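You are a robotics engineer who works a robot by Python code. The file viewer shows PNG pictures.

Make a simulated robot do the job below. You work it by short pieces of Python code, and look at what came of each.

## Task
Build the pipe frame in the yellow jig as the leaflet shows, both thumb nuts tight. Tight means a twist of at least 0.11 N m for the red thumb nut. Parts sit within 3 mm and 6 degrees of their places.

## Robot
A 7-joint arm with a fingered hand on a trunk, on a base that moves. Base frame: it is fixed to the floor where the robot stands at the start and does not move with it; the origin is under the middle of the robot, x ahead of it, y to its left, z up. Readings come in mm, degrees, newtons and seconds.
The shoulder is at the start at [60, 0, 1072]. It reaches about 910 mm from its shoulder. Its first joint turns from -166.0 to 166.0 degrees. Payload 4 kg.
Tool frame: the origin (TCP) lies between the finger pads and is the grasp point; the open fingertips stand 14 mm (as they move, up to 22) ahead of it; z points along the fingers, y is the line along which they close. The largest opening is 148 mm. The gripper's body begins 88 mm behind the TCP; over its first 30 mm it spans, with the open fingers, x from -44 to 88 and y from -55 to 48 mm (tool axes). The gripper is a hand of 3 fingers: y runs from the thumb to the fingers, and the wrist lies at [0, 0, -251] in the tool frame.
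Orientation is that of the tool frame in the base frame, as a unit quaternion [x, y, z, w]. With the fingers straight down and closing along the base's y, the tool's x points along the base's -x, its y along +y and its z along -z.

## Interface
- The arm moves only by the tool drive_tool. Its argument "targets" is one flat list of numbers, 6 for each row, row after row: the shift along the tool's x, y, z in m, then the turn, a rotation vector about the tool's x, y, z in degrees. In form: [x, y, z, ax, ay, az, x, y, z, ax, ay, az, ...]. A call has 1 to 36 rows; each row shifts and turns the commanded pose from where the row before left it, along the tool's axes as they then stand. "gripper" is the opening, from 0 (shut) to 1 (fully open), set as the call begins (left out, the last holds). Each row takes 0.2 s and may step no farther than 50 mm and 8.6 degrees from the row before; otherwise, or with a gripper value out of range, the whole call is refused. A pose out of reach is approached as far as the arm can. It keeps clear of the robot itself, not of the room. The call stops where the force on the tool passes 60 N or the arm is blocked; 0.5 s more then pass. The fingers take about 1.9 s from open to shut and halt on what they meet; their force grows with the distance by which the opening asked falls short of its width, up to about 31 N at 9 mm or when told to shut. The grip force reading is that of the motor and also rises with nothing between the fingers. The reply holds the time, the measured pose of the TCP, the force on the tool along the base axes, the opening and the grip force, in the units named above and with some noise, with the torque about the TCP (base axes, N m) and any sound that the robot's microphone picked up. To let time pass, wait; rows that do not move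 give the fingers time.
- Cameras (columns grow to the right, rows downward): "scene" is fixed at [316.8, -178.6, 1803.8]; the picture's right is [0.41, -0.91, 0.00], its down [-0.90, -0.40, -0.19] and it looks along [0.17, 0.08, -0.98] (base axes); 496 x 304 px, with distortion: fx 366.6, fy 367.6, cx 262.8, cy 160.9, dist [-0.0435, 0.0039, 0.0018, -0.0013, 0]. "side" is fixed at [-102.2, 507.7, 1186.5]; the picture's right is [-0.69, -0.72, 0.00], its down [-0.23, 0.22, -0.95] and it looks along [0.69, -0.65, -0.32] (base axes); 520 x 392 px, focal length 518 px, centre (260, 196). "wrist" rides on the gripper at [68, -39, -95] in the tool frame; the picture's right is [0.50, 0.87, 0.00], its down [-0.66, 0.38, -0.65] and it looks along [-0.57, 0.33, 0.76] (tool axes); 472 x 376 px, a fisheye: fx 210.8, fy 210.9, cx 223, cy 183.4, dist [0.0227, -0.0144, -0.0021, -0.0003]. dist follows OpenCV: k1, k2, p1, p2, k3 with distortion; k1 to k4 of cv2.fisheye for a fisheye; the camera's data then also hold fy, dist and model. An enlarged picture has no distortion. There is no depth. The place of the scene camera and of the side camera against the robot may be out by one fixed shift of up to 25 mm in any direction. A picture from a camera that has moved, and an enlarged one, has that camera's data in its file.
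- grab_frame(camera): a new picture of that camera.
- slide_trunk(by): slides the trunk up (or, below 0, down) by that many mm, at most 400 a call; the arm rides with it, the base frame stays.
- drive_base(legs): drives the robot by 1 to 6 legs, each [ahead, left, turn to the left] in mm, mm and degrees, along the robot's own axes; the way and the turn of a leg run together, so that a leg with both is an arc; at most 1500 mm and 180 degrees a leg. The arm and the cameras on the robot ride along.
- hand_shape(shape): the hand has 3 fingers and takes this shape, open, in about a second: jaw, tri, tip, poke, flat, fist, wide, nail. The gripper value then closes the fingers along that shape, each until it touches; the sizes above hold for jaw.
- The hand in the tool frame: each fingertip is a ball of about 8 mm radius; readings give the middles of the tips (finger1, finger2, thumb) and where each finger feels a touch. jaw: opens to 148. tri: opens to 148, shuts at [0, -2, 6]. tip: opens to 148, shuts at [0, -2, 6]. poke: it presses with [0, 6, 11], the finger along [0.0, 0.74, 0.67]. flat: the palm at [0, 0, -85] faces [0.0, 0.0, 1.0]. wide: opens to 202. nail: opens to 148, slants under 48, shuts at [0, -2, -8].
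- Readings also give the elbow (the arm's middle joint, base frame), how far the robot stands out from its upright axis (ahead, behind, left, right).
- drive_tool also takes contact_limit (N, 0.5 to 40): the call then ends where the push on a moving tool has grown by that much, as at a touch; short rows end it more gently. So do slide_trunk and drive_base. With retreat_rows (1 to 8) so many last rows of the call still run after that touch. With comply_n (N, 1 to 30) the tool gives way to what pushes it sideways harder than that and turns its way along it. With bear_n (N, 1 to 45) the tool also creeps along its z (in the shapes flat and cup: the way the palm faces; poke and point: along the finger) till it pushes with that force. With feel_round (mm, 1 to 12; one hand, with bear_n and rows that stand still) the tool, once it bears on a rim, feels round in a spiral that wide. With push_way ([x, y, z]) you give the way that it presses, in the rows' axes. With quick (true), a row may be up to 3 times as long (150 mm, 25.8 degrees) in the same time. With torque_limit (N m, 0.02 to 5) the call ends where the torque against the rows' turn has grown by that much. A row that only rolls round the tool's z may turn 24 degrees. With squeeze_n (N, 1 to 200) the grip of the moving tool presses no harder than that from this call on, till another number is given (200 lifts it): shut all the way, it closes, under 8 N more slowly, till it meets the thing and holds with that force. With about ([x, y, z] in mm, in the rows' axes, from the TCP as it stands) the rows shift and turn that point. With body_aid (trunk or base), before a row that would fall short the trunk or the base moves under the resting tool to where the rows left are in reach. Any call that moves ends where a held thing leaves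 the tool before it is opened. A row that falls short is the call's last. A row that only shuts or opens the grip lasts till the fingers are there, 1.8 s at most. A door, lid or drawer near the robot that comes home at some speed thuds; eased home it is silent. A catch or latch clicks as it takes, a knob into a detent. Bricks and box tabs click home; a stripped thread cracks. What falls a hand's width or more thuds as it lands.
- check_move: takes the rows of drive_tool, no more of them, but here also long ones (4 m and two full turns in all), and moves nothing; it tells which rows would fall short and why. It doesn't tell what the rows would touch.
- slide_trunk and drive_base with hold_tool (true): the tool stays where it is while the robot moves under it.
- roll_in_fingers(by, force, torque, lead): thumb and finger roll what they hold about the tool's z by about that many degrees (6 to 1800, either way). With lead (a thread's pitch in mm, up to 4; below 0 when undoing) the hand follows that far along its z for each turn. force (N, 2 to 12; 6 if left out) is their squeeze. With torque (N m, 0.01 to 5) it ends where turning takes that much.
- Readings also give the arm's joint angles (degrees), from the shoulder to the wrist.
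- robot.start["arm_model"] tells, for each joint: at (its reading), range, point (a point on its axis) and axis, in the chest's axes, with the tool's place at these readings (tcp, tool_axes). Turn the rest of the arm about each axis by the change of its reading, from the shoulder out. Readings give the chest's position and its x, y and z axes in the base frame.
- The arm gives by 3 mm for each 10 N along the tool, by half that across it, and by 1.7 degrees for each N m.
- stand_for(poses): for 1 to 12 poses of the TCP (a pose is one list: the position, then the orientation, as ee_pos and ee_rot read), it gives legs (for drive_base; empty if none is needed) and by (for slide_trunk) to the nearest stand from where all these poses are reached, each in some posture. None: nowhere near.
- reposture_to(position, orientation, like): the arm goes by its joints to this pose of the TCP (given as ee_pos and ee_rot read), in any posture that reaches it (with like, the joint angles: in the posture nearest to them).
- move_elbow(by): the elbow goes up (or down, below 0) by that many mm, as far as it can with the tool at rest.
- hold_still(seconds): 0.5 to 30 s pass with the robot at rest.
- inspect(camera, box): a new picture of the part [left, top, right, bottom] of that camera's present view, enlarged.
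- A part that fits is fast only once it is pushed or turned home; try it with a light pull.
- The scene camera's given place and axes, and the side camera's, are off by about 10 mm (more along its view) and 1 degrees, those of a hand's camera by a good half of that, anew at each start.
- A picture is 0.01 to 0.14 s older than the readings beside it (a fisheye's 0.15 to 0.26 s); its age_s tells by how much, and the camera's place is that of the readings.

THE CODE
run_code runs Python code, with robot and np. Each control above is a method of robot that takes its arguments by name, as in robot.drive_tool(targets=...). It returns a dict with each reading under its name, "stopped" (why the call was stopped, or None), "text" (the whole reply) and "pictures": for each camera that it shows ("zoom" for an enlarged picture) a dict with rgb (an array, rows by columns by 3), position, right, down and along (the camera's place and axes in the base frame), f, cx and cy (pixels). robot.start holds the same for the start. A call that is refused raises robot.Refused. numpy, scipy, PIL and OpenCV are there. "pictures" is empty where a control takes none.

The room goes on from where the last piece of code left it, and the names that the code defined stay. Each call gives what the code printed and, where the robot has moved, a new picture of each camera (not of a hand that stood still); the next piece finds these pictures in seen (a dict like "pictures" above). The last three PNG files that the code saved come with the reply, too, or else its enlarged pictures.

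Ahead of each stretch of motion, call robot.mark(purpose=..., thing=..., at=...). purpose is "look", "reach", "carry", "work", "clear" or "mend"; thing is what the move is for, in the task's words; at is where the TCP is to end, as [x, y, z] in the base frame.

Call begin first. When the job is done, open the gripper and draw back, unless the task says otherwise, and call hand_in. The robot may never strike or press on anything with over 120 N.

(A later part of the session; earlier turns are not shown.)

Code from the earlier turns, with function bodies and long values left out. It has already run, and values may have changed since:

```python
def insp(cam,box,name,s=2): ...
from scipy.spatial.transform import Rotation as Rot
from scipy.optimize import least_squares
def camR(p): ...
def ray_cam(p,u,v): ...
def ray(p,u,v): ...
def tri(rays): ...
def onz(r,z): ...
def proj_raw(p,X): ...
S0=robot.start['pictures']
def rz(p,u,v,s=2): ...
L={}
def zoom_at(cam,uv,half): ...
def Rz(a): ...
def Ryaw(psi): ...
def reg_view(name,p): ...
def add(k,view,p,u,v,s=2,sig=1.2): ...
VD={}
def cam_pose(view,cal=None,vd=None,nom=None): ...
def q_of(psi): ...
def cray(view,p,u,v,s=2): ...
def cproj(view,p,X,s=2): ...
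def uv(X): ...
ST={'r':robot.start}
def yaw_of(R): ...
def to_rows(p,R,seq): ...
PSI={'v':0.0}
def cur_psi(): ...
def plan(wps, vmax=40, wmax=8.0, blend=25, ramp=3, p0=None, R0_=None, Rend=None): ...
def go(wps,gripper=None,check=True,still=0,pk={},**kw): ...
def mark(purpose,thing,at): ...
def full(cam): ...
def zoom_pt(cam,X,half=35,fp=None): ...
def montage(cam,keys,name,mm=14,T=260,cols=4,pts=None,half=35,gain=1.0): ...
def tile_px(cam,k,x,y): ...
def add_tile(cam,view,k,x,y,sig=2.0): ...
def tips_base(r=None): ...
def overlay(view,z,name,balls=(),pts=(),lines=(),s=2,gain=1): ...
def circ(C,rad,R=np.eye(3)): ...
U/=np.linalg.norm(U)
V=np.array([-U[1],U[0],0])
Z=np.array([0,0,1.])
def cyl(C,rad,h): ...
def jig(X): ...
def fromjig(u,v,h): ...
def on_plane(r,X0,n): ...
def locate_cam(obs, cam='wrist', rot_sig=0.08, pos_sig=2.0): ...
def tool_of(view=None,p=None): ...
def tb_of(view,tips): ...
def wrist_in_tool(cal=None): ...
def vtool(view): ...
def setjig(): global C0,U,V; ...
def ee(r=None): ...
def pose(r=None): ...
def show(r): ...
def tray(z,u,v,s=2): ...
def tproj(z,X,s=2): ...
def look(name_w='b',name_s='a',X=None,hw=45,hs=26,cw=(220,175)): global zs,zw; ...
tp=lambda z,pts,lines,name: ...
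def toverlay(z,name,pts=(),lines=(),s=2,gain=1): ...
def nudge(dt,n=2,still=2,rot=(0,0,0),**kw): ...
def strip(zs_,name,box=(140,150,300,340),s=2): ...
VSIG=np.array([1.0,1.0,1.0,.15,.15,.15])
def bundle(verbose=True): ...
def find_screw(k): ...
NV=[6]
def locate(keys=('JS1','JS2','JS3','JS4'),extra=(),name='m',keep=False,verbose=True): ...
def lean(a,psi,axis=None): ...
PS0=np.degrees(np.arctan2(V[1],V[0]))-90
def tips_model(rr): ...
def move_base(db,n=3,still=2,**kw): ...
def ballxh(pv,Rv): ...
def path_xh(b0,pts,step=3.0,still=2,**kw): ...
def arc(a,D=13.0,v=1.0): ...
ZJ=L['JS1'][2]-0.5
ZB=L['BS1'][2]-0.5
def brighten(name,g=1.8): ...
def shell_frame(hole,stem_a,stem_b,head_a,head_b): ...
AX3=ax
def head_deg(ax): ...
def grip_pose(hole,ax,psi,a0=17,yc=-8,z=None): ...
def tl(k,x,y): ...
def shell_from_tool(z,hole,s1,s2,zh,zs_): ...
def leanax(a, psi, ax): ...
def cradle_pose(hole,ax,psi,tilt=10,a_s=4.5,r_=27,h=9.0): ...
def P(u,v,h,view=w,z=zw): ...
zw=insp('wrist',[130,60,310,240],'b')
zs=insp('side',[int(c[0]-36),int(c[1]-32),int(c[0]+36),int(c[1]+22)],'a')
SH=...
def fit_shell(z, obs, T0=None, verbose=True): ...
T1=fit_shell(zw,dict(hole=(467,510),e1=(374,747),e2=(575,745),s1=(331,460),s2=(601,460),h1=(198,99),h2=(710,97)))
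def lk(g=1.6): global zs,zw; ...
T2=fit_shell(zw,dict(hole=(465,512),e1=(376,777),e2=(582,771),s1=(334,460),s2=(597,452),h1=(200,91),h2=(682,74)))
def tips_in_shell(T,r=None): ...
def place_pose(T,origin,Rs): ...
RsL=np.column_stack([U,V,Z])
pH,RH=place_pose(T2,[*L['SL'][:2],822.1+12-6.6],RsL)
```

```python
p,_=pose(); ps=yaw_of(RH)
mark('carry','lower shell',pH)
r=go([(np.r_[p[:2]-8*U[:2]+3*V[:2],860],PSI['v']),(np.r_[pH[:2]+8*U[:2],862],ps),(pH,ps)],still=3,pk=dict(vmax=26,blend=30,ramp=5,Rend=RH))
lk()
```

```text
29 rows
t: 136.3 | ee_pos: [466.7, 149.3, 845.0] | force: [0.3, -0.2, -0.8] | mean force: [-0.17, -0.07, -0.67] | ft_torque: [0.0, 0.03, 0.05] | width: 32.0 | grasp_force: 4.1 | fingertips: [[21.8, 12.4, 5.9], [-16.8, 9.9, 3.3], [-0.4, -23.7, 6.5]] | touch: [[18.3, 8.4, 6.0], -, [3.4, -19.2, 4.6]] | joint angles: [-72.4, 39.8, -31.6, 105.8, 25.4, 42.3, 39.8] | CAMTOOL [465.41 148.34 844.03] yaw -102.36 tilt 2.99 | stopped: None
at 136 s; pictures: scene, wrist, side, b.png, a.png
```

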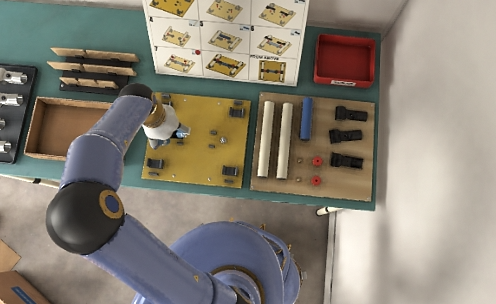

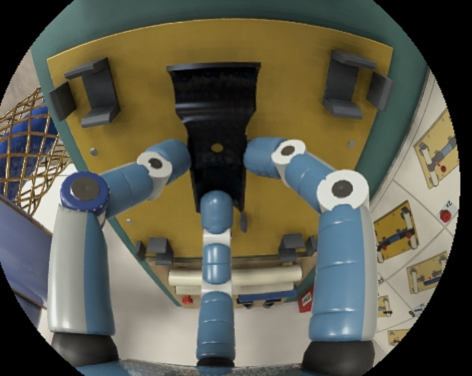

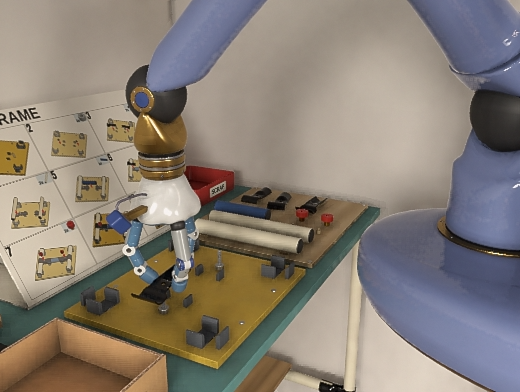

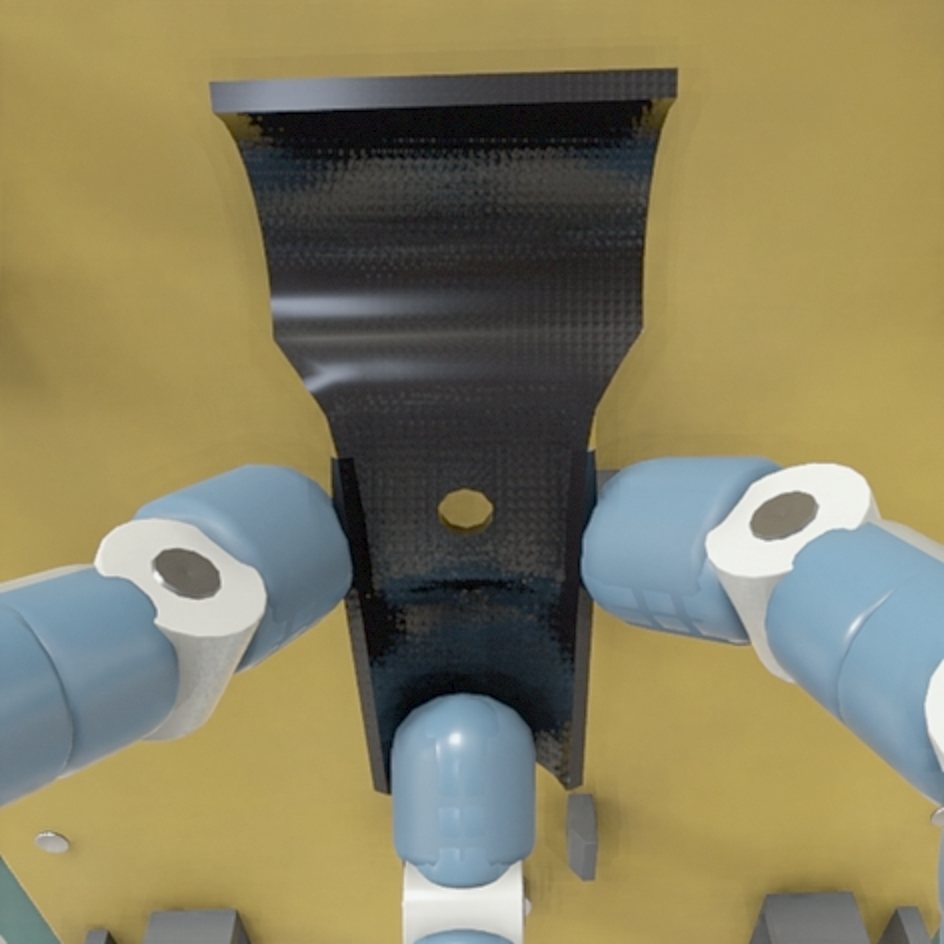

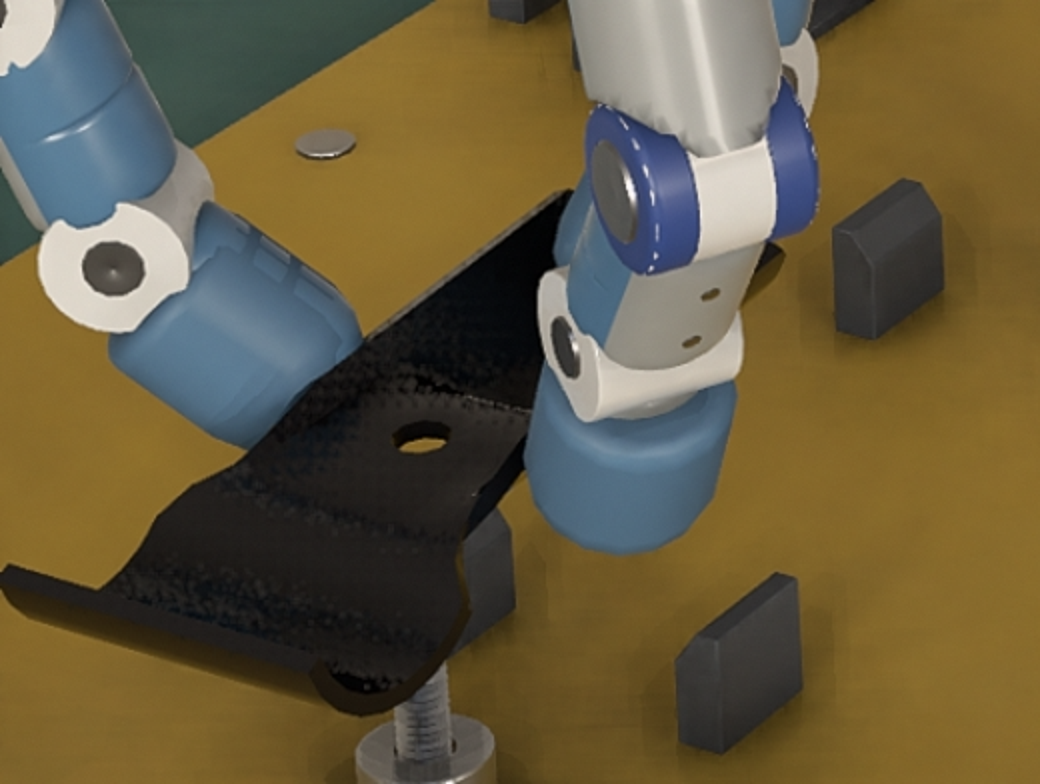

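```python
T3=fit_shell(zw,dict(hole=(466,510),e1=(373,793),e2=(582,785),s1=(331,458),s2=(596,450),h1=(210,82),h2=(677,68)))
tips_in_shell(T3)
w,pv,Rv=locate()
def shell_world(T,pv,Rv,Rs=RsL,stud='SL'):
    R=Rv@T[1]; o=pv+Rv@T[0]; e=np.degrees(Rot.from_matrix(Rs.T@R).as_rotvec())
    hb=o+R@[0,0,7.8]-L[stud]
    print('hole-stud u %.2f v %.2f z %.2f'%(hb@U,hb@V,hb[2]),'roll,pitch,yaw',e); return o,R
o,R=shell_world(T3,pv,Rv)
overlay('side',zs,'a',pts=[o+R@np.array(SH[k],float) for k in SH]+[L['SL']],gain=1.5)
montage('wrist',['JS1','JS2','JS3','JS4'],'m',mm=12);
```

```text
rms px 2.6 dt [ 3.12 -0.46 -1.07] drot(roll,pitch,yaw) [ -1.54 -11.06   1.07]
tip in shell frame [ 5.08 20.58 11.02]
tip in shell frame [36.9  -1.52 12.46]
tip in shell frame [  5.45 -21.77   9.34]
w31 ['JS1', 'JS3', 'JS4'] d [-0.08 -0.71 -0.81 -0.03 -0.01  0.03] cost 0.7 tool [465.33 147.68 843.18] yaw -102.33
hole-stud u -0.10 v -2.11 z 11.51 roll,pitch,yaw [-0.66 -3.92 -0.4 ]
at 136 s; pictures: a.png, m.png
```

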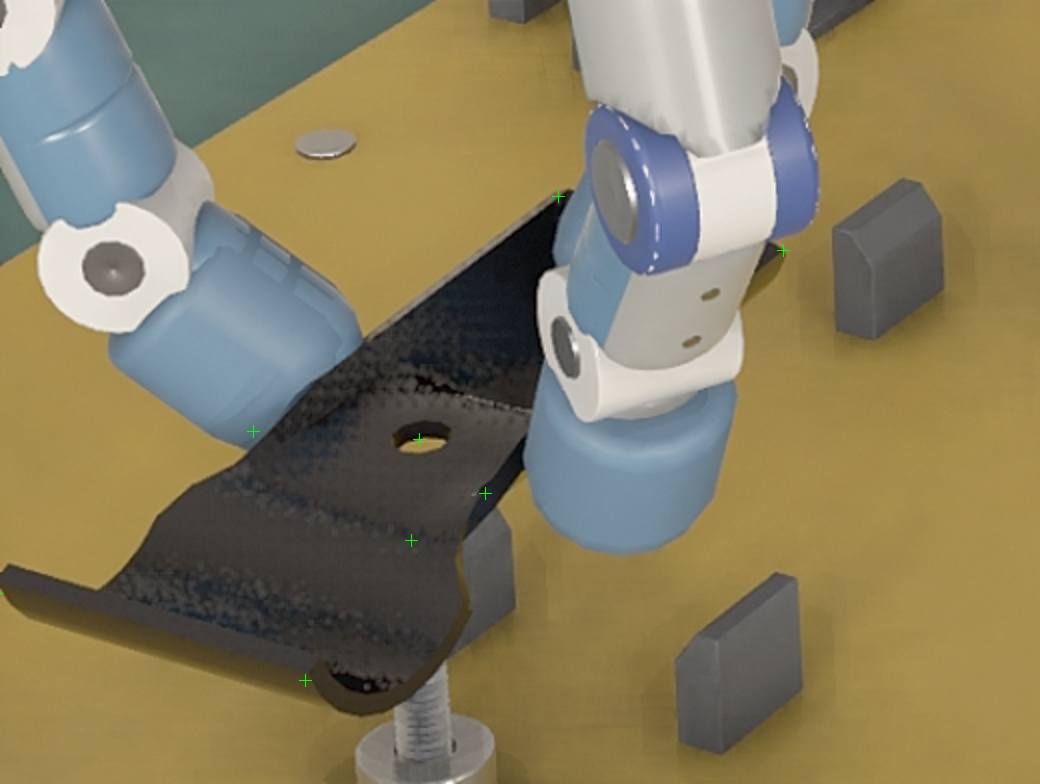

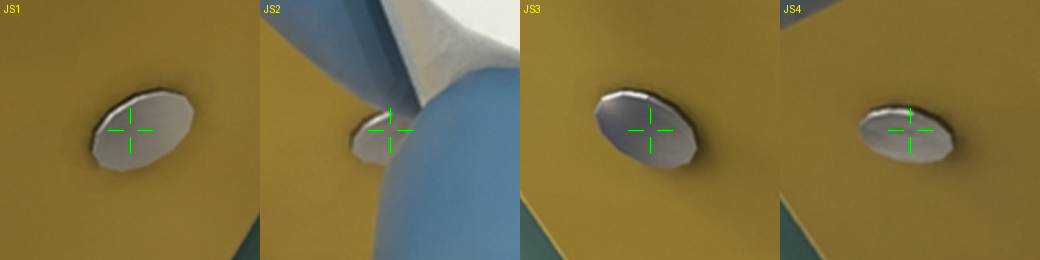

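```python
def move_to(pt,Rt,pv,Rv,n=3,still=3,**kw):
    seq=[];rv=Rot.from_matrix(Rv.T@Rt).as_rotvec()
    for t in np.linspace(0,1,n+1)[1:]: seq.append((pv+(pt-pv)*t,Rv@Rot.from_rotvec(rv*t).as_matrix()))
    rows=to_rows(pv,Rv,seq)+[0.0]*6*still
    r=show(robot.drive_tool(targets=[float(x) for x in rows],**kw)); return r
pt,Rt=place_pose(T3,[*L['SL'][:2],822.1+1.5-6.6],RsL)
mark('carry','lower shell',pt)
r=move_to(pt,Rt,pv,Rv,n=4,still=3)
lk()
```

```text
t: 137.7 | ee_pos: [468.0, 148.3, 835.7] | force: [0.1, 0.5, -1.1] | mean force: [0.15, 0.17, -0.38] | ft_torque: [-0.04, -0.02, 0.01] | width: 32.0 | grasp_force: 3.7 | fingertips: [[21.8, 12.4, 5.9], [-16.8, 9.9, 3.3], [-0.4, -23.7, 6.5]] | touch: [[18.8, 7.9, 5.6], -, [3.1, -18.3, 4.7]] | joint angles: [-68.3, 39.2, -28.1, 107.7, 28.9, 38.6, 34.9] | CAMTOOL [466.62 148.13 833.41] yaw -101.93 tilt 1.48 | stopped: None
at 138 s; pictures: scene, wrist, side, b.png, a.png
```

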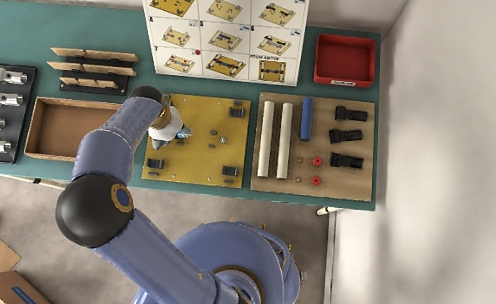

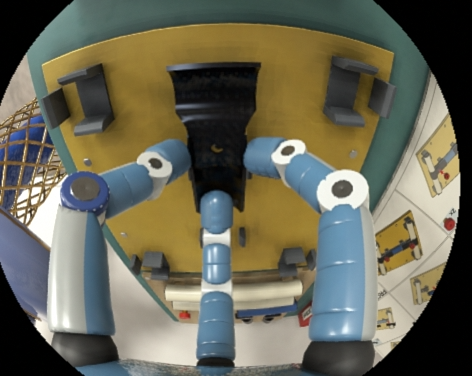

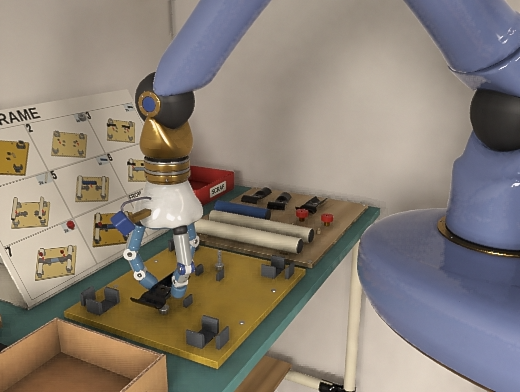

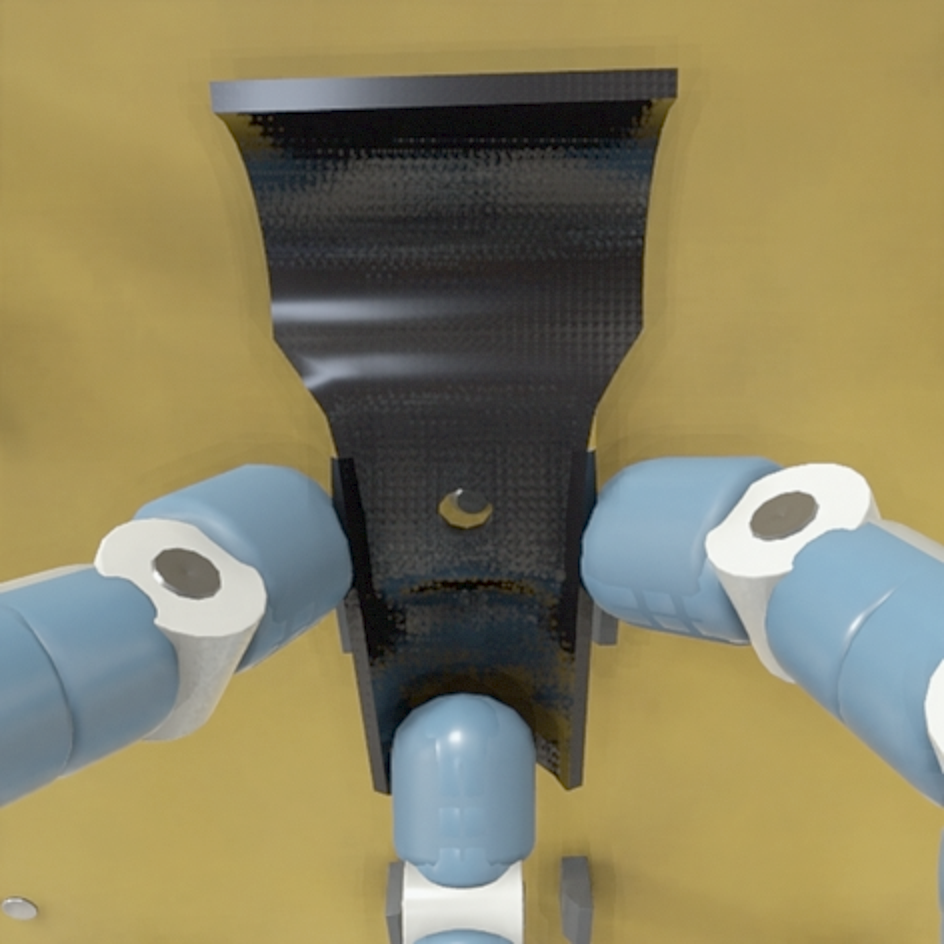

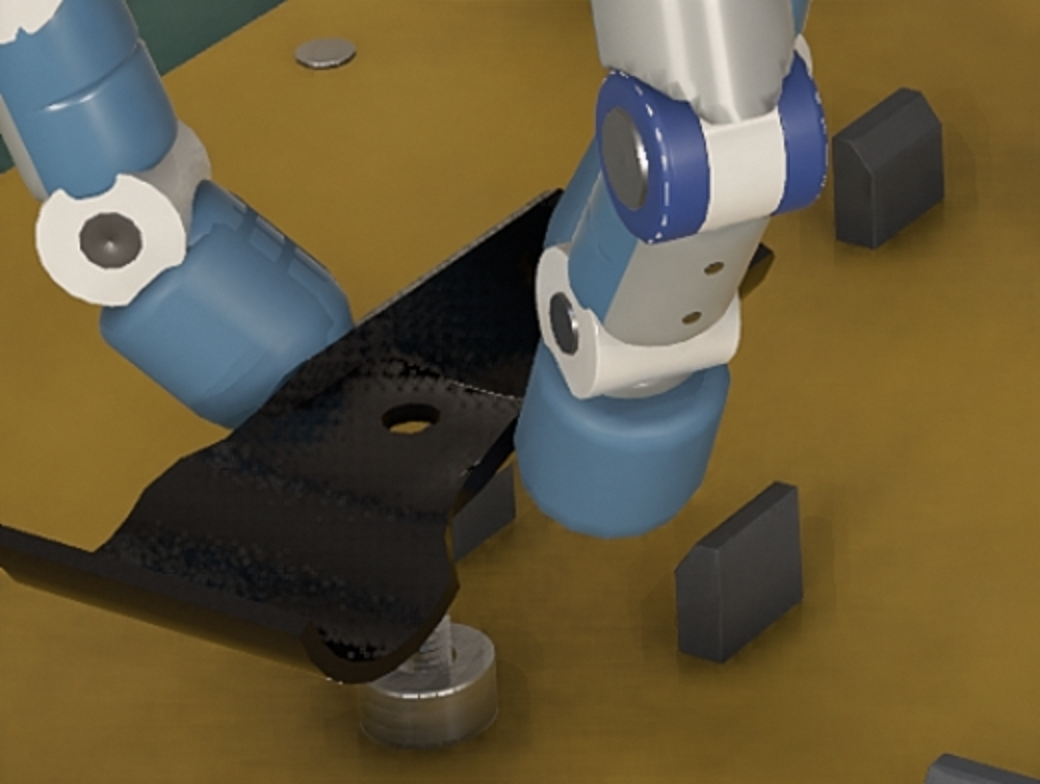

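```python
w,pv,Rv=locate(); o,R=shell_world(T3,pv,Rv)
zh=insp('wrist',[204,134,232,162],'c')
overlay(w,zh,'c',pts=[L['SL'],o+R@[0,0,9]],lines=[circ(L['SL'],1.7),circ(o+R@[0,0,9],3.25)],gain=1.8)
```

```text
w32 ['JS1', 'JS3', 'JS4'] d [ 0.2  -0.02  0.04  0.01 -0.02 -0.03] cost 0.1 tool [466.86 148.12 833.46] yaw -101.94
hole-stud u -0.60 v -0.58 z 2.92 roll,pitch,yaw [-0.22 -0.22  0.04]
at 138 s; pictures: c.png
```

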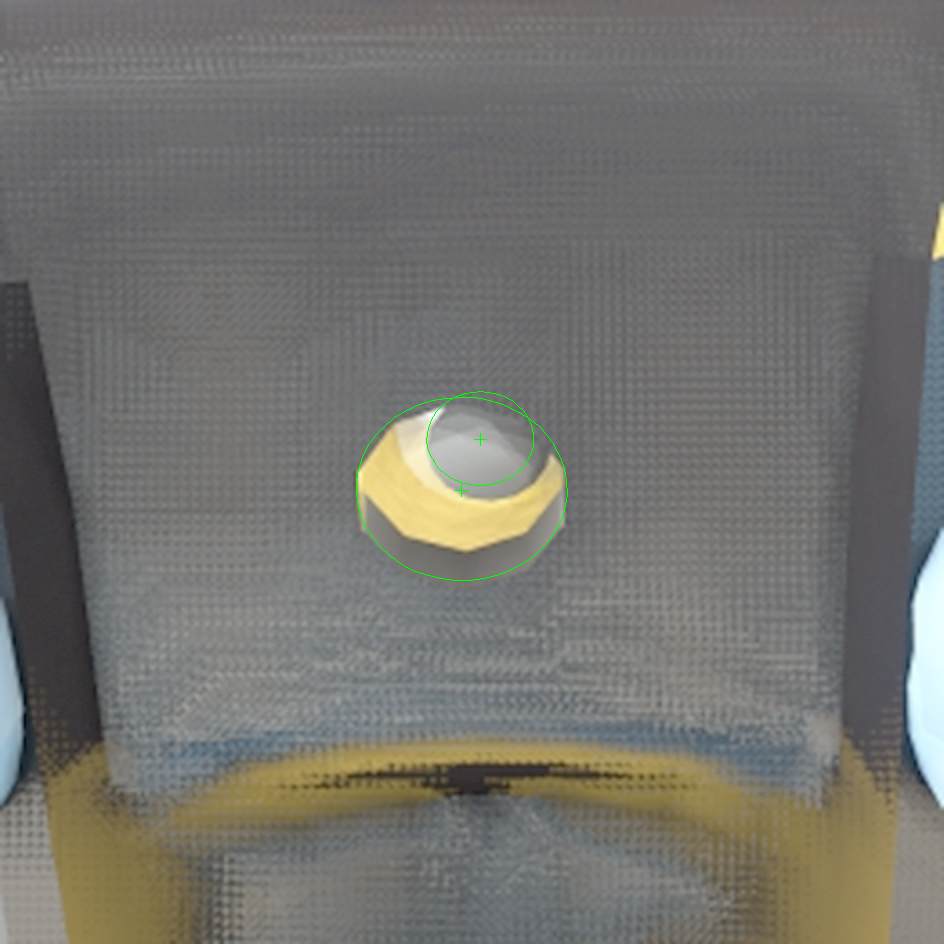

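```python
def rows_base(steps,Rv):
    out=[]
    for s in steps: out+=list(Rv.T@np.array(s,float)/1000)+[0,0,0]
    return [float(x) for x in out]
corr=0.6*U+0.6*V
mark('carry','lower shell',pv+corr+[0,0,-27])
steps=[corr+[0,0,-0.5],[0,0,-1.5],[0,0,-2],[0,0,-2.5],[0,0,-3.5],[0,0,-4],[0,0,-4],[0,0,-3.5],[0,0,-2.5],[0,0,-1.5],[0,0,-1]]+[[0,0,0]]*2
r=show(robot.drive_tool(targets=rows_base(steps,Rv),contact_limit=2.2))
lk()
```

```text
t: 140.5 | ee_pos: [467.8, 148.8, 808.7] | force: [-0.2, -0.4, -0.7] | mean force: [0.0, 0.01, -0.72] | ft_torque: [-0.04, 0.02, 0.02] | width: 32.3 | grasp_force: 4.2 | fingertips: [[21.8, 12.4, 5.9], [-16.8, 9.9, 3.3], [-0.4, -23.7, 6.5]] | touch: [[19.1, 7.7, 6.2], -, [3.6, -19.0, 4.5]] | joint angles: [-66.3, 42.4, -25.7, 107.6, 30.8, 35.4, 33.2] | CAMTOOL [468.38 148.31 805.92] yaw -101.98 tilt 1.48 | stopped: None
at 141 s; pictures: scene, wrist, side, b.png, a.png
```

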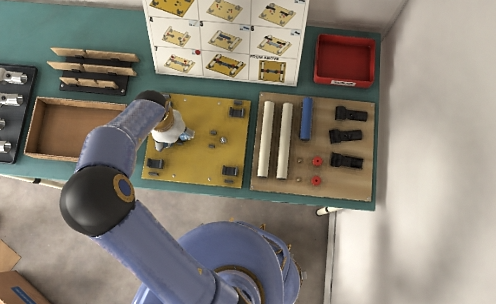

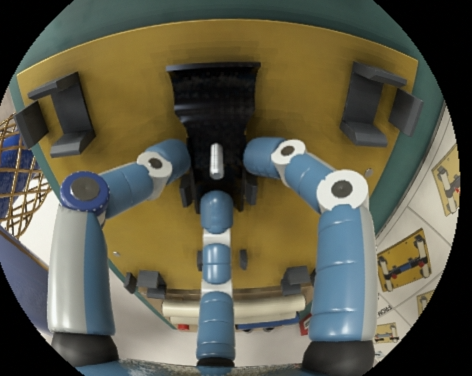

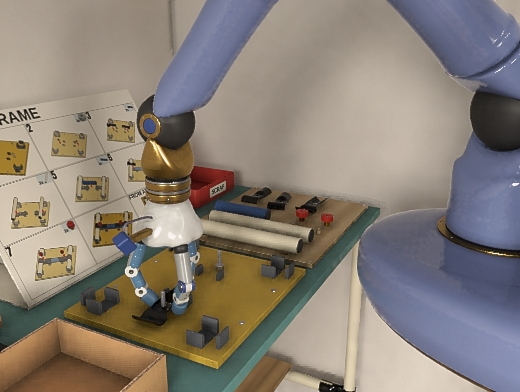

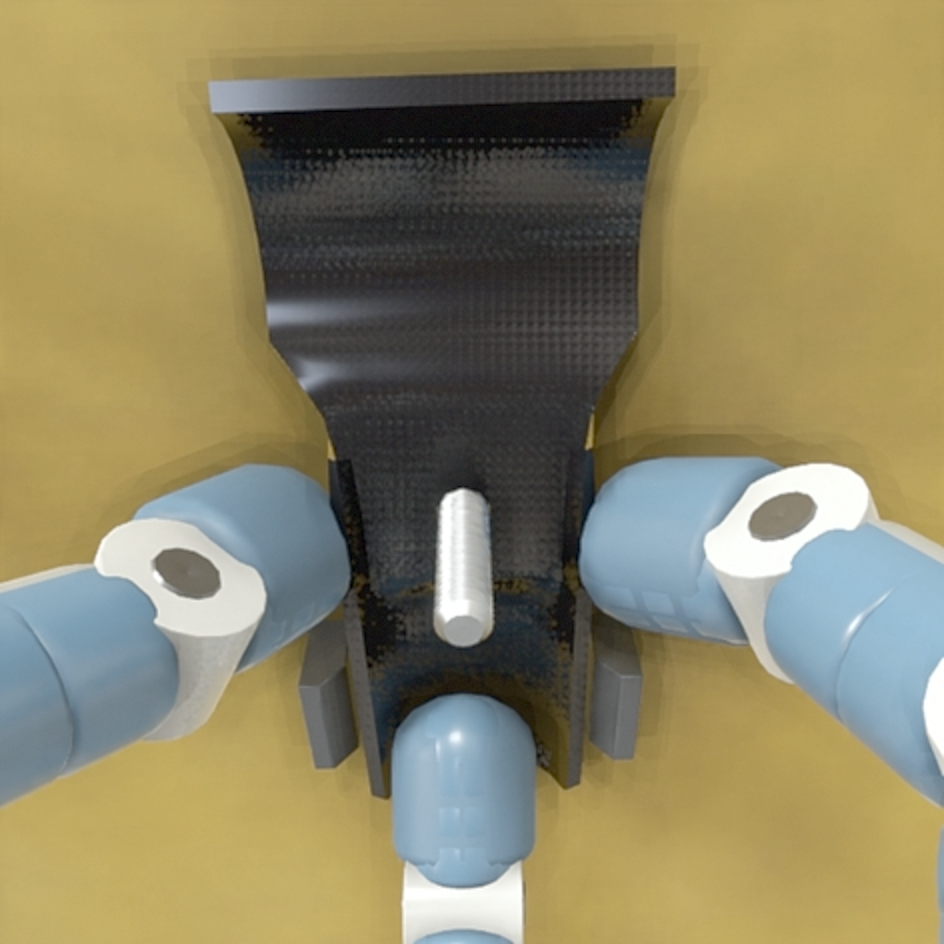

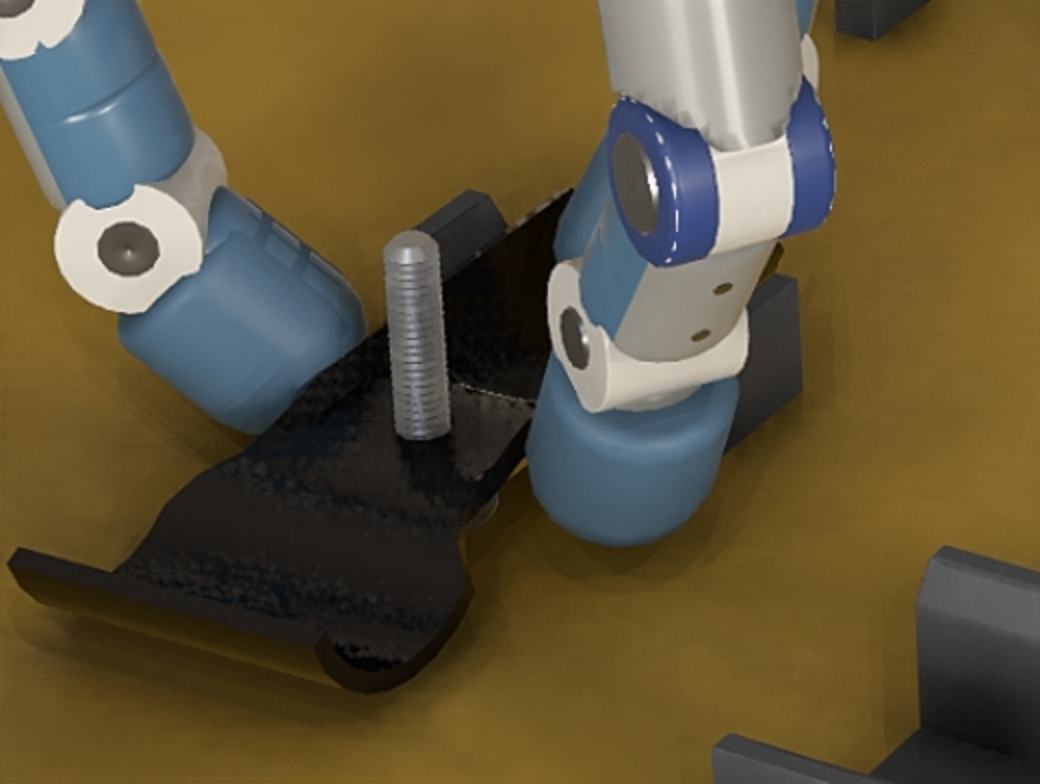

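```python
w,pv,Rv=locate(); o,R=shell_world(T3,pv,Rv); print(o[2]-ZJ)
RsR=np.column_stack([-U,-V,Z])
pR,RR=place_pose(T3,[*L['SR'][:2],ZJ],RsR); print(pR,yaw_of(RR))
G3,RG3=cradle_pose(L['H3'],AX3,PS0-30+head_deg(AX3)); print(G3,yaw_of(RG3))
p,Rn=pose()
seq=[(p+[0,0,50],Rn),(G3+[0,0,55],RG3),(G3,RG3),(G3+[0,0,55],RG3)]
for t in (1/3,2/3,1): seq.append((G3+[0,0,55]+(pR-G3)*t,Ryaw(-105+184*t)))
seq.append((pR,RR))
print(robot.check_move(targets=[float(x) for x in to_rows(p,Rn,seq)])['text'])
seq.append((pR,Rz(6)@RR))
print(robot.check_move(targets=[float(x) for x in to_rows(p,Rn,seq)])['text'])
seq.append((pR,Rz(16)@RR))
print(robot.check_move(targets=[float(x) for x in to_rows(p,Rn,seq)])['text'])
```

```text
w33 ['JS1', 'JS4'] d [ 0.04 -0.55  0.48  0.04  0.01 -0.01] cost 0.3 tool [468.41 147.69 806.45] yaw -102.00
hole-stud u 0.33 v 0.76 z -24.13 roll,pitch,yaw [-0.21 -0.34 -0.02]
0.4118771069945524
[508.53  37.97 805.93] 78.02103402867792
[ 607.28 -335.33  804.91] -105.30438392216423
every row is in reach
fingertips at the last pose, as now bent (base frame): [[493.0, 20.0, 802.0], [504.0, 58.0, 804.0], [534.0, 34.0, 801.0]]
every row is in reach
fingertips at the last pose, as now bent (base frame): [[495.0, 18.0, 802.0], [502.0, 57.0, 804.0], [534.0, 36.0, 801.0]]
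every row is in reach
fingertips at the last pose, as now bent (base frame): [[499.0, 16.0, 802.0], [499.0, 55.0, 804.0], [534.0, 41.0, 802.0]]
at 141 s; pictures: scene, wrist, side, 754_zoom.png, 755_zoom.png, 756_zoom.png
```

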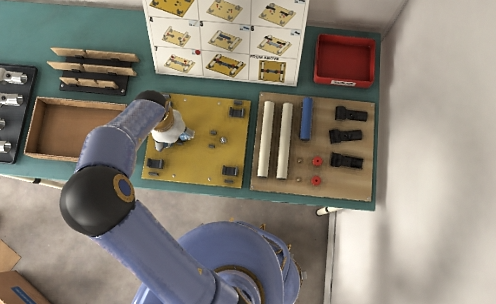

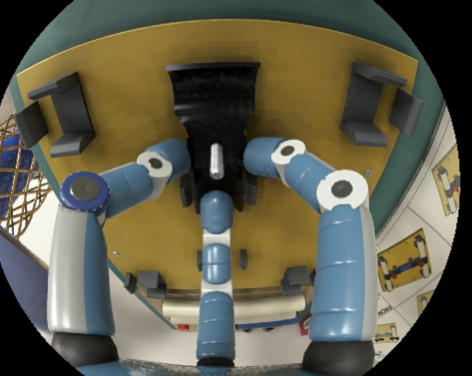

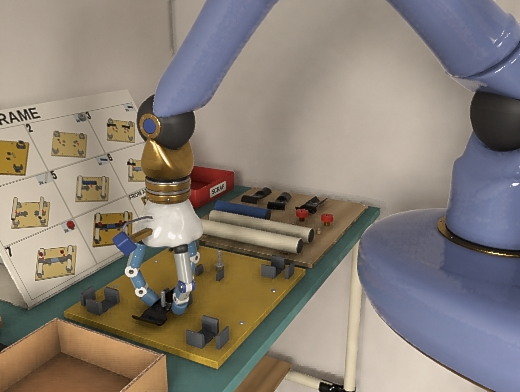

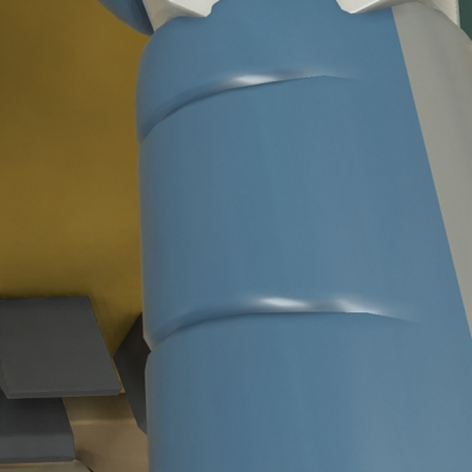

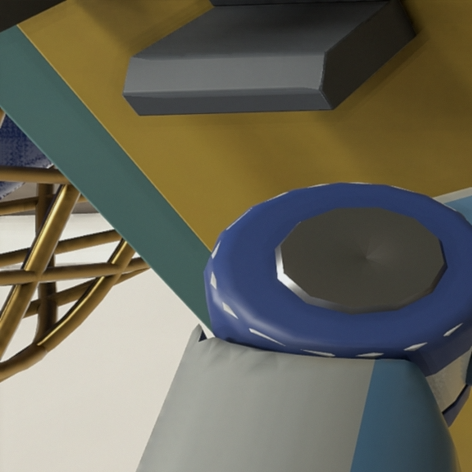

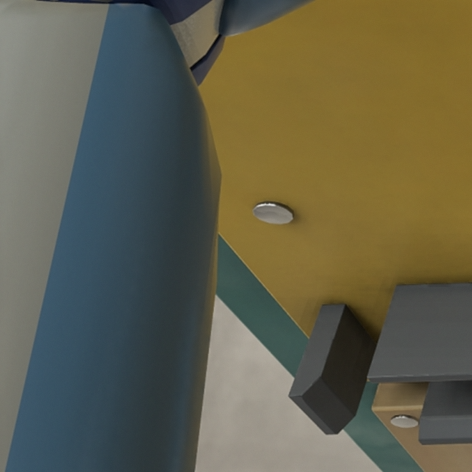

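```python
mark('clear','lower shell',pv+[0,0,45])
r=show(robot.drive_tool(targets=rows_base([[0,0,-0.5],[0,0,0],[0,0,0]],Rv),gripper=48/148))
p,_=pose(); ps=yaw_of(RG3)
mark('reach','second lower shell',G3+[0,0,25])
r=go([(p+[0,0,52],PSI['v']),(G3+[0,0,55],ps),(G3+[0,0,25],ps)],still=3,pk=dict(vmax=42,blend=22,ramp=4,Rend=RG3))
zw=insp('wrist',[150,35,290,185],'b'); brighten('b',1.8)
c=cproj('side',S0['side'],L['SL']+[0,0,-22],s=1).round().astype(int)
zs=insp('side',[int(c[0]-40),int(c[1]-30),int(c[0]+40),int(c[1]+30)],'a')
montage('wrist',['BS4','BS3','N1','N2','H2'],'m',mm=12,gain=1.5);
```

```text
t: 142.3 | ee_pos: [467.7, 148.9, 808.4] | force: [-0.6, -0.5, 0.0] | mean force: [0.33, 0.19, 0.47] | ft_torque: [-0.01, -0.02, -0.01] | width: 46.9 | grasp_force: 0.1 | fingertips: [[26.2, 15.5, 6.3], [-27.1, 17.1, 5.6], [-0.3, -31.4, 6.2]] | joint angles: [-66.3, 42.4, -25.7, 107.5, 30.8, 35.4, 33.2] | CAMTOOL [468.36 148.31 805.61] yaw -101.98 tilt 1.48 | stopped: None
20 rows
t: 146.4 | ee_pos: [609.9, -333.5, 828.6] | force: [0.3, 0.3, 0.8] | mean force: [-0.13, -0.18, -0.17] | ft_torque: [0.02, 0.01, 0.0] | width: 46.8 | grasp_force: 0.1 | fingertips: [[26.2, 15.5, 6.3], [-27.7, 15.2, 5.9], [-0.3, -31.4, 6.2]] | joint angles: [-11.1, 43.4, -33.4, 105.4, 25.2, 34.1, -19.1] | CAMTOOL [ 608.24 -334.26  825.18] yaw -105.16 tilt 9.58 | stopped: None
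at 146 s; pictures: scene, wrist, side, b.png, a.png, m.png
```

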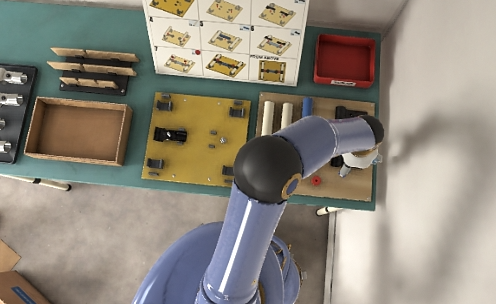

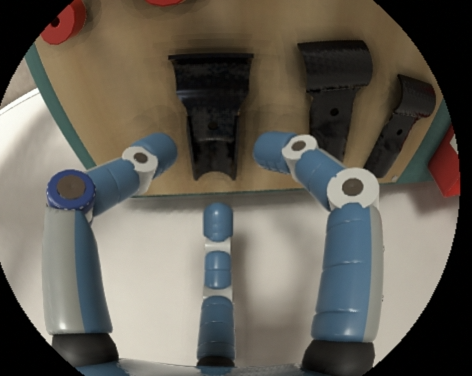

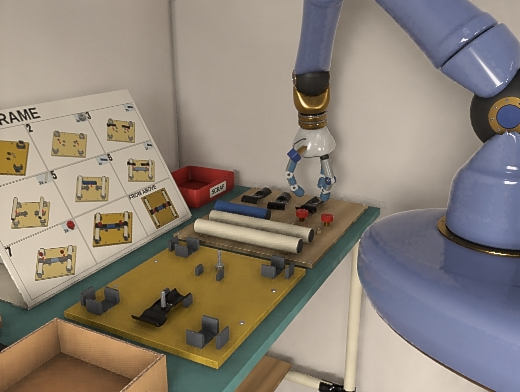

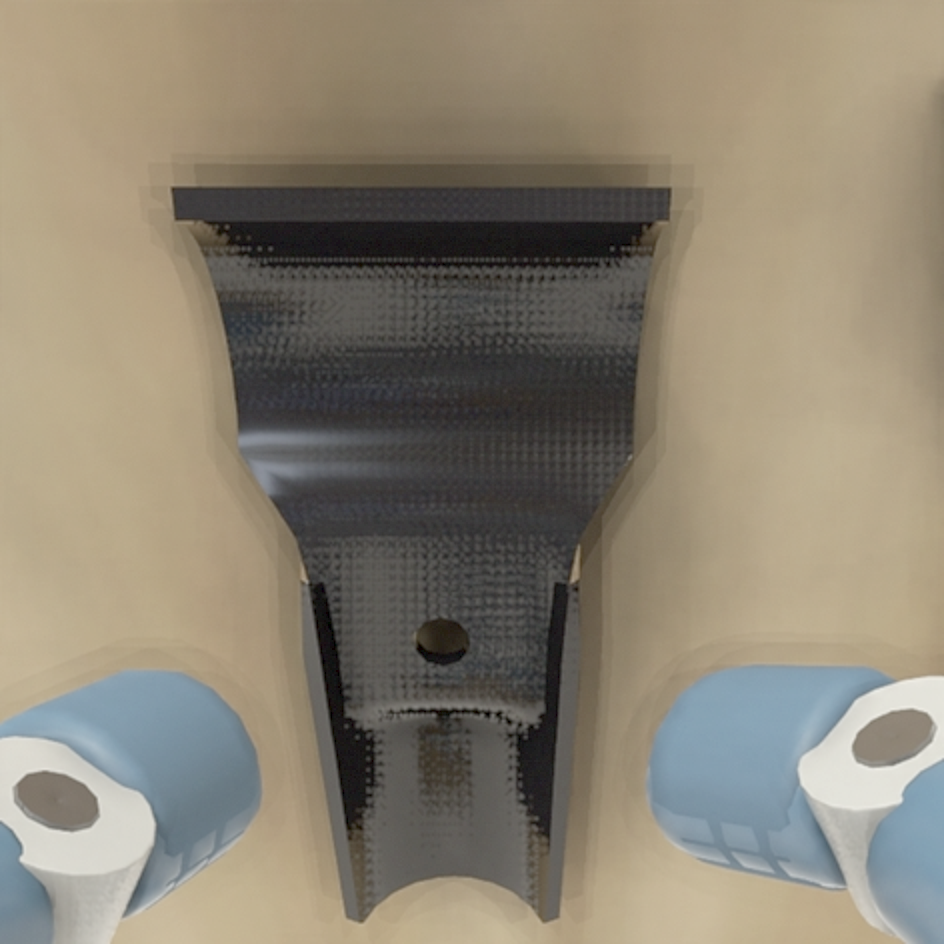

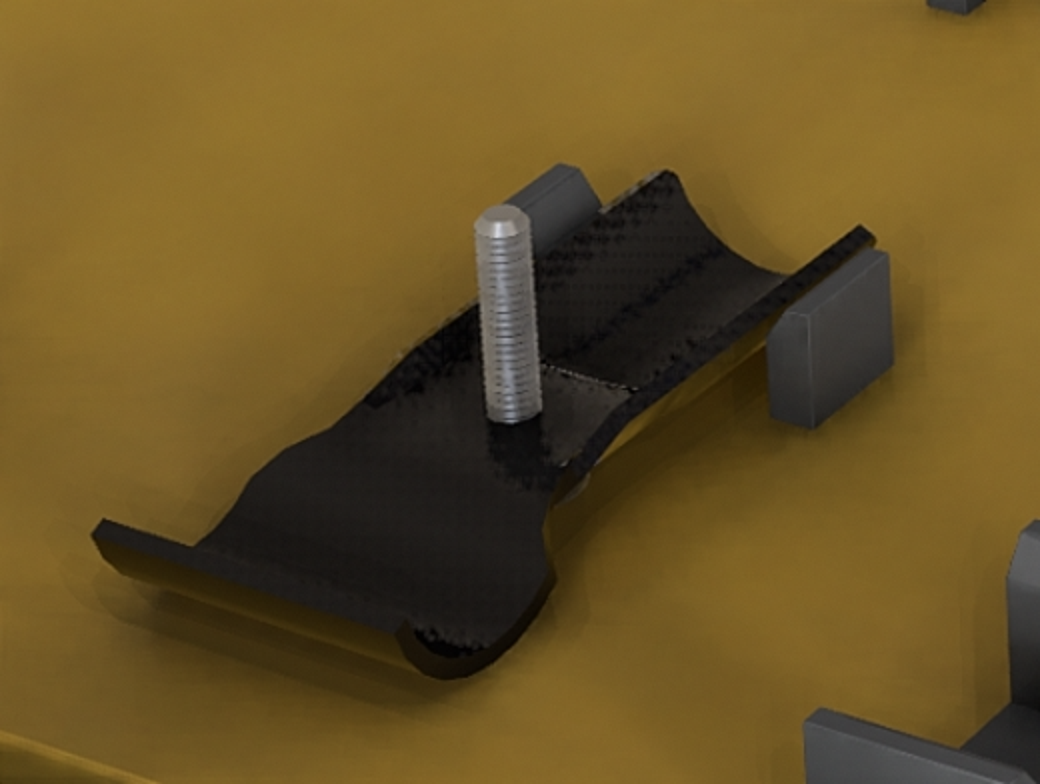

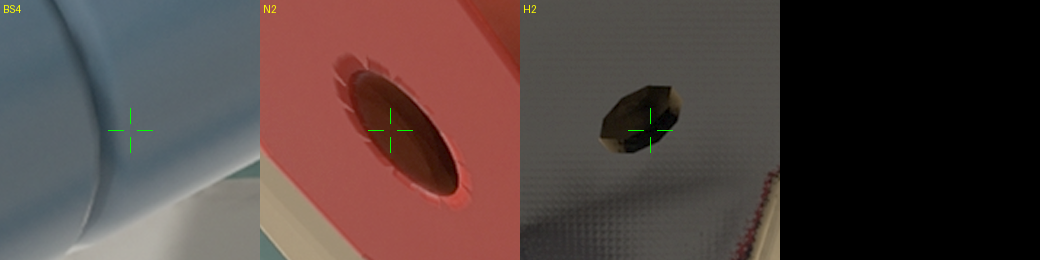

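```python
def locate2(extra,keys=(),verbose=True):
    fp=full('wrist'); obs=[(k,ray_cam(z,u/2,v/2),8e-4) for k,z,u,v in extra]
    w='w%d'%NV[0];NV[0]+=1; reg_view(w,fp)
    def res(x):
        o,R=cam_pose(w,vd={w:x}); r=[]
        for k,d,s in obs:
            c=R@(L[k]-o); r.append((c/np.linalg.norm(c)-d)/s)
        return np.concatenate(r+[x/VSIG])
    s=least_squares(res,np.zeros(6),loss='soft_l1'); VD[w]=s.x
    pv,Rv=vtool(w)
    if verbose: print(w,[o[0] for o in obs],'d',s.x,'cost %.1f'%s.cost,'tool',pv,'yaw %.2f'%yaw_of(Rv))
    return w,pv,Rv
w,pv,Rv=locate2([tl('N2',145,132),tl('H2',120,119),('H3',zw,443,641)])
Rs=np.column_stack([AX3,np.cross(Z,AX3),Z]); T0b=(Rv.T@(np.array([*L['H3'][:2],ZB])-pv),Rv.T@Rs)
Tb=fit_shell(zw,dict(hole=(443,641),e1=(347,918),e2=(558,919),s1=(302,582),s2=(579,584),h1=(171,187),h2=(671,187)),T0=T0b)
tips_in_shell(Tb)
Gt,RGt=cradle_pose(L['H3'],AX3,PS0-30+head_deg(AX3)); print(Gt-pv,np.degrees(Rot.from_matrix(Rv.T@RGt).as_rotvec()))
for t in ST['r']['fingertips']:
    X=Gt+RGt@np.array(t); print('a %.1f lat %.1f h %.1f'%((X-L['H3'])@AX3,(X-L['H3'])@np.cross(Z,AX3),X[2]-ZB))
```

```text
w34 ['N2', 'H2', 'H3'] d [ 0.75  0.07  1.68 -0.01  0.12  0.08] cost 2.9 tool [ 608.76 -334.24  826.85] yaw -105.19
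rms px 2.6 dt [-0.52 -0.13  0.44] drot(roll,pitch,yaw) [ 0.28 -0.09 -0.13]
tip in shell frame [ 2.83 28.46 29.84]
tip in shell frame [48.78  1.51 38.1 ]
tip in shell frame [  2.56 -25.41  30.25]
[ -1.47  -1.09 -21.94] [-0.31 -0.31  0.13]
a 3.1 lat 26.5 h 8.5
a 48.9 lat -0.7 h 16.9
a 2.6 lat -27.3 h 8.5
at 146 s; pictures: none, as the robot has not moved
```

```python
lat=np.cross(Z,AX3)
pt=pv+0.2*AX3-1.3*lat+[0,0,-21.0]
mark('reach','second lower shell',pt)
r=move_to(pt,RGt,pv,Rv,n=4,still=3)
lk()
```

```text
t: 147.9 | ee_pos: [609.4, -335.1, 807.9] | force: [-0.5, -0.6, -0.4] | mean force: [-0.04, -0.2, 0.1] | ft_torque: [0.0, 0.01, -0.01] | width: 46.8 | grasp_force: 0.1 | fingertips: [[26.2, 15.5, 6.3], [-27.7, 15.2, 5.9], [-0.3, -31.4, 6.2]] | joint angles: [-10.2, 45.6, -31.8, 105.4, 26.2, 31.3, -19.4] | CAMTOOL [ 608.88 -335.06  806.36] yaw -105.15 tilt 10.13 | stopped: None
at 148 s; pictures: scene, wrist, side, b.png, a.png
```

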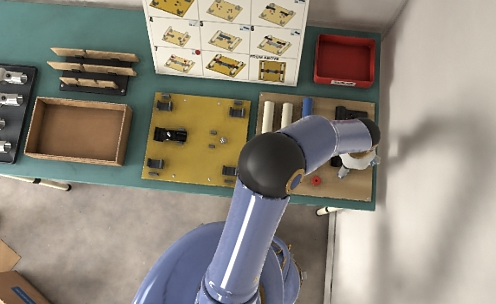

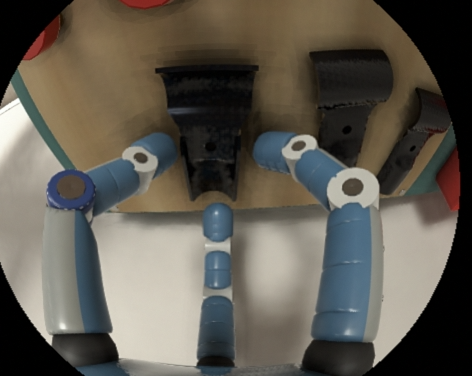

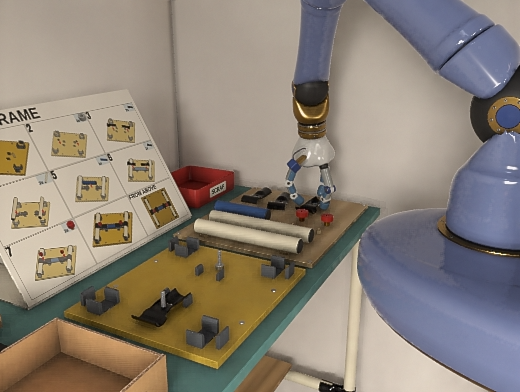

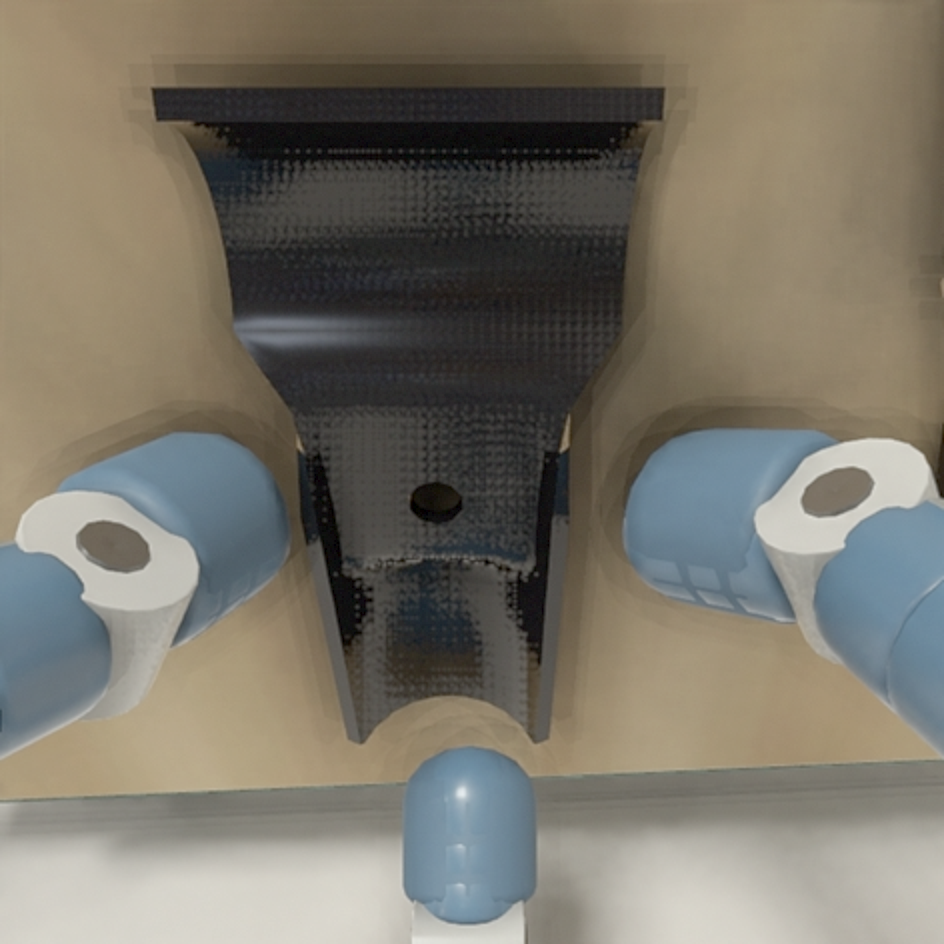

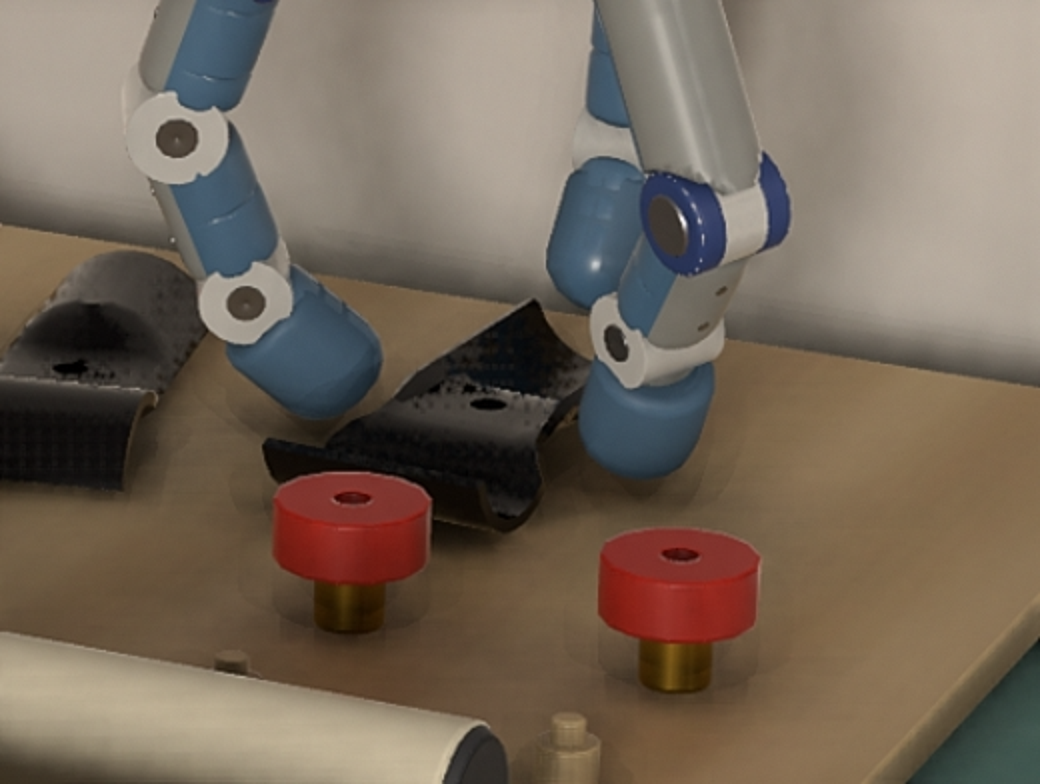

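```python
Tb=fit_shell(zw,dict(hole=(436,502),e1=(349,741),e2=(549,740),s1=(299,452),s2=(569,451),h1=(152,88),h2=(665,88)),T0=T1)
tips_in_shell(Tb)
print('first shell before closing:'); tips_in_shell(T1)
print(pose()[1]@Tb[1])
```

```text
rms px 3.2 dt [-0.55 -3.7  -0.71] drot(roll,pitch,yaw) [-0.25  0.09 -0.23]
tip in shell frame [ 3.59 28.98 10.63]
tip in shell frame [49.47  1.94 18.93]
tip in shell frame [  3.3  -24.89  10.5 ]
first shell before closing:
tip in shell frame [ 3.18 25.31  9.79]
tip in shell frame [48.97 -1.88 18.14]
tip in shell frame [  2.67 -28.55   9.89]
[[ 0.25  0.97 -0.  ]
 [-0.97  0.25  0.  ]
 [ 0.   -0.    1.  ]]
at 148 s; pictures: none, as the robot has not moved
```

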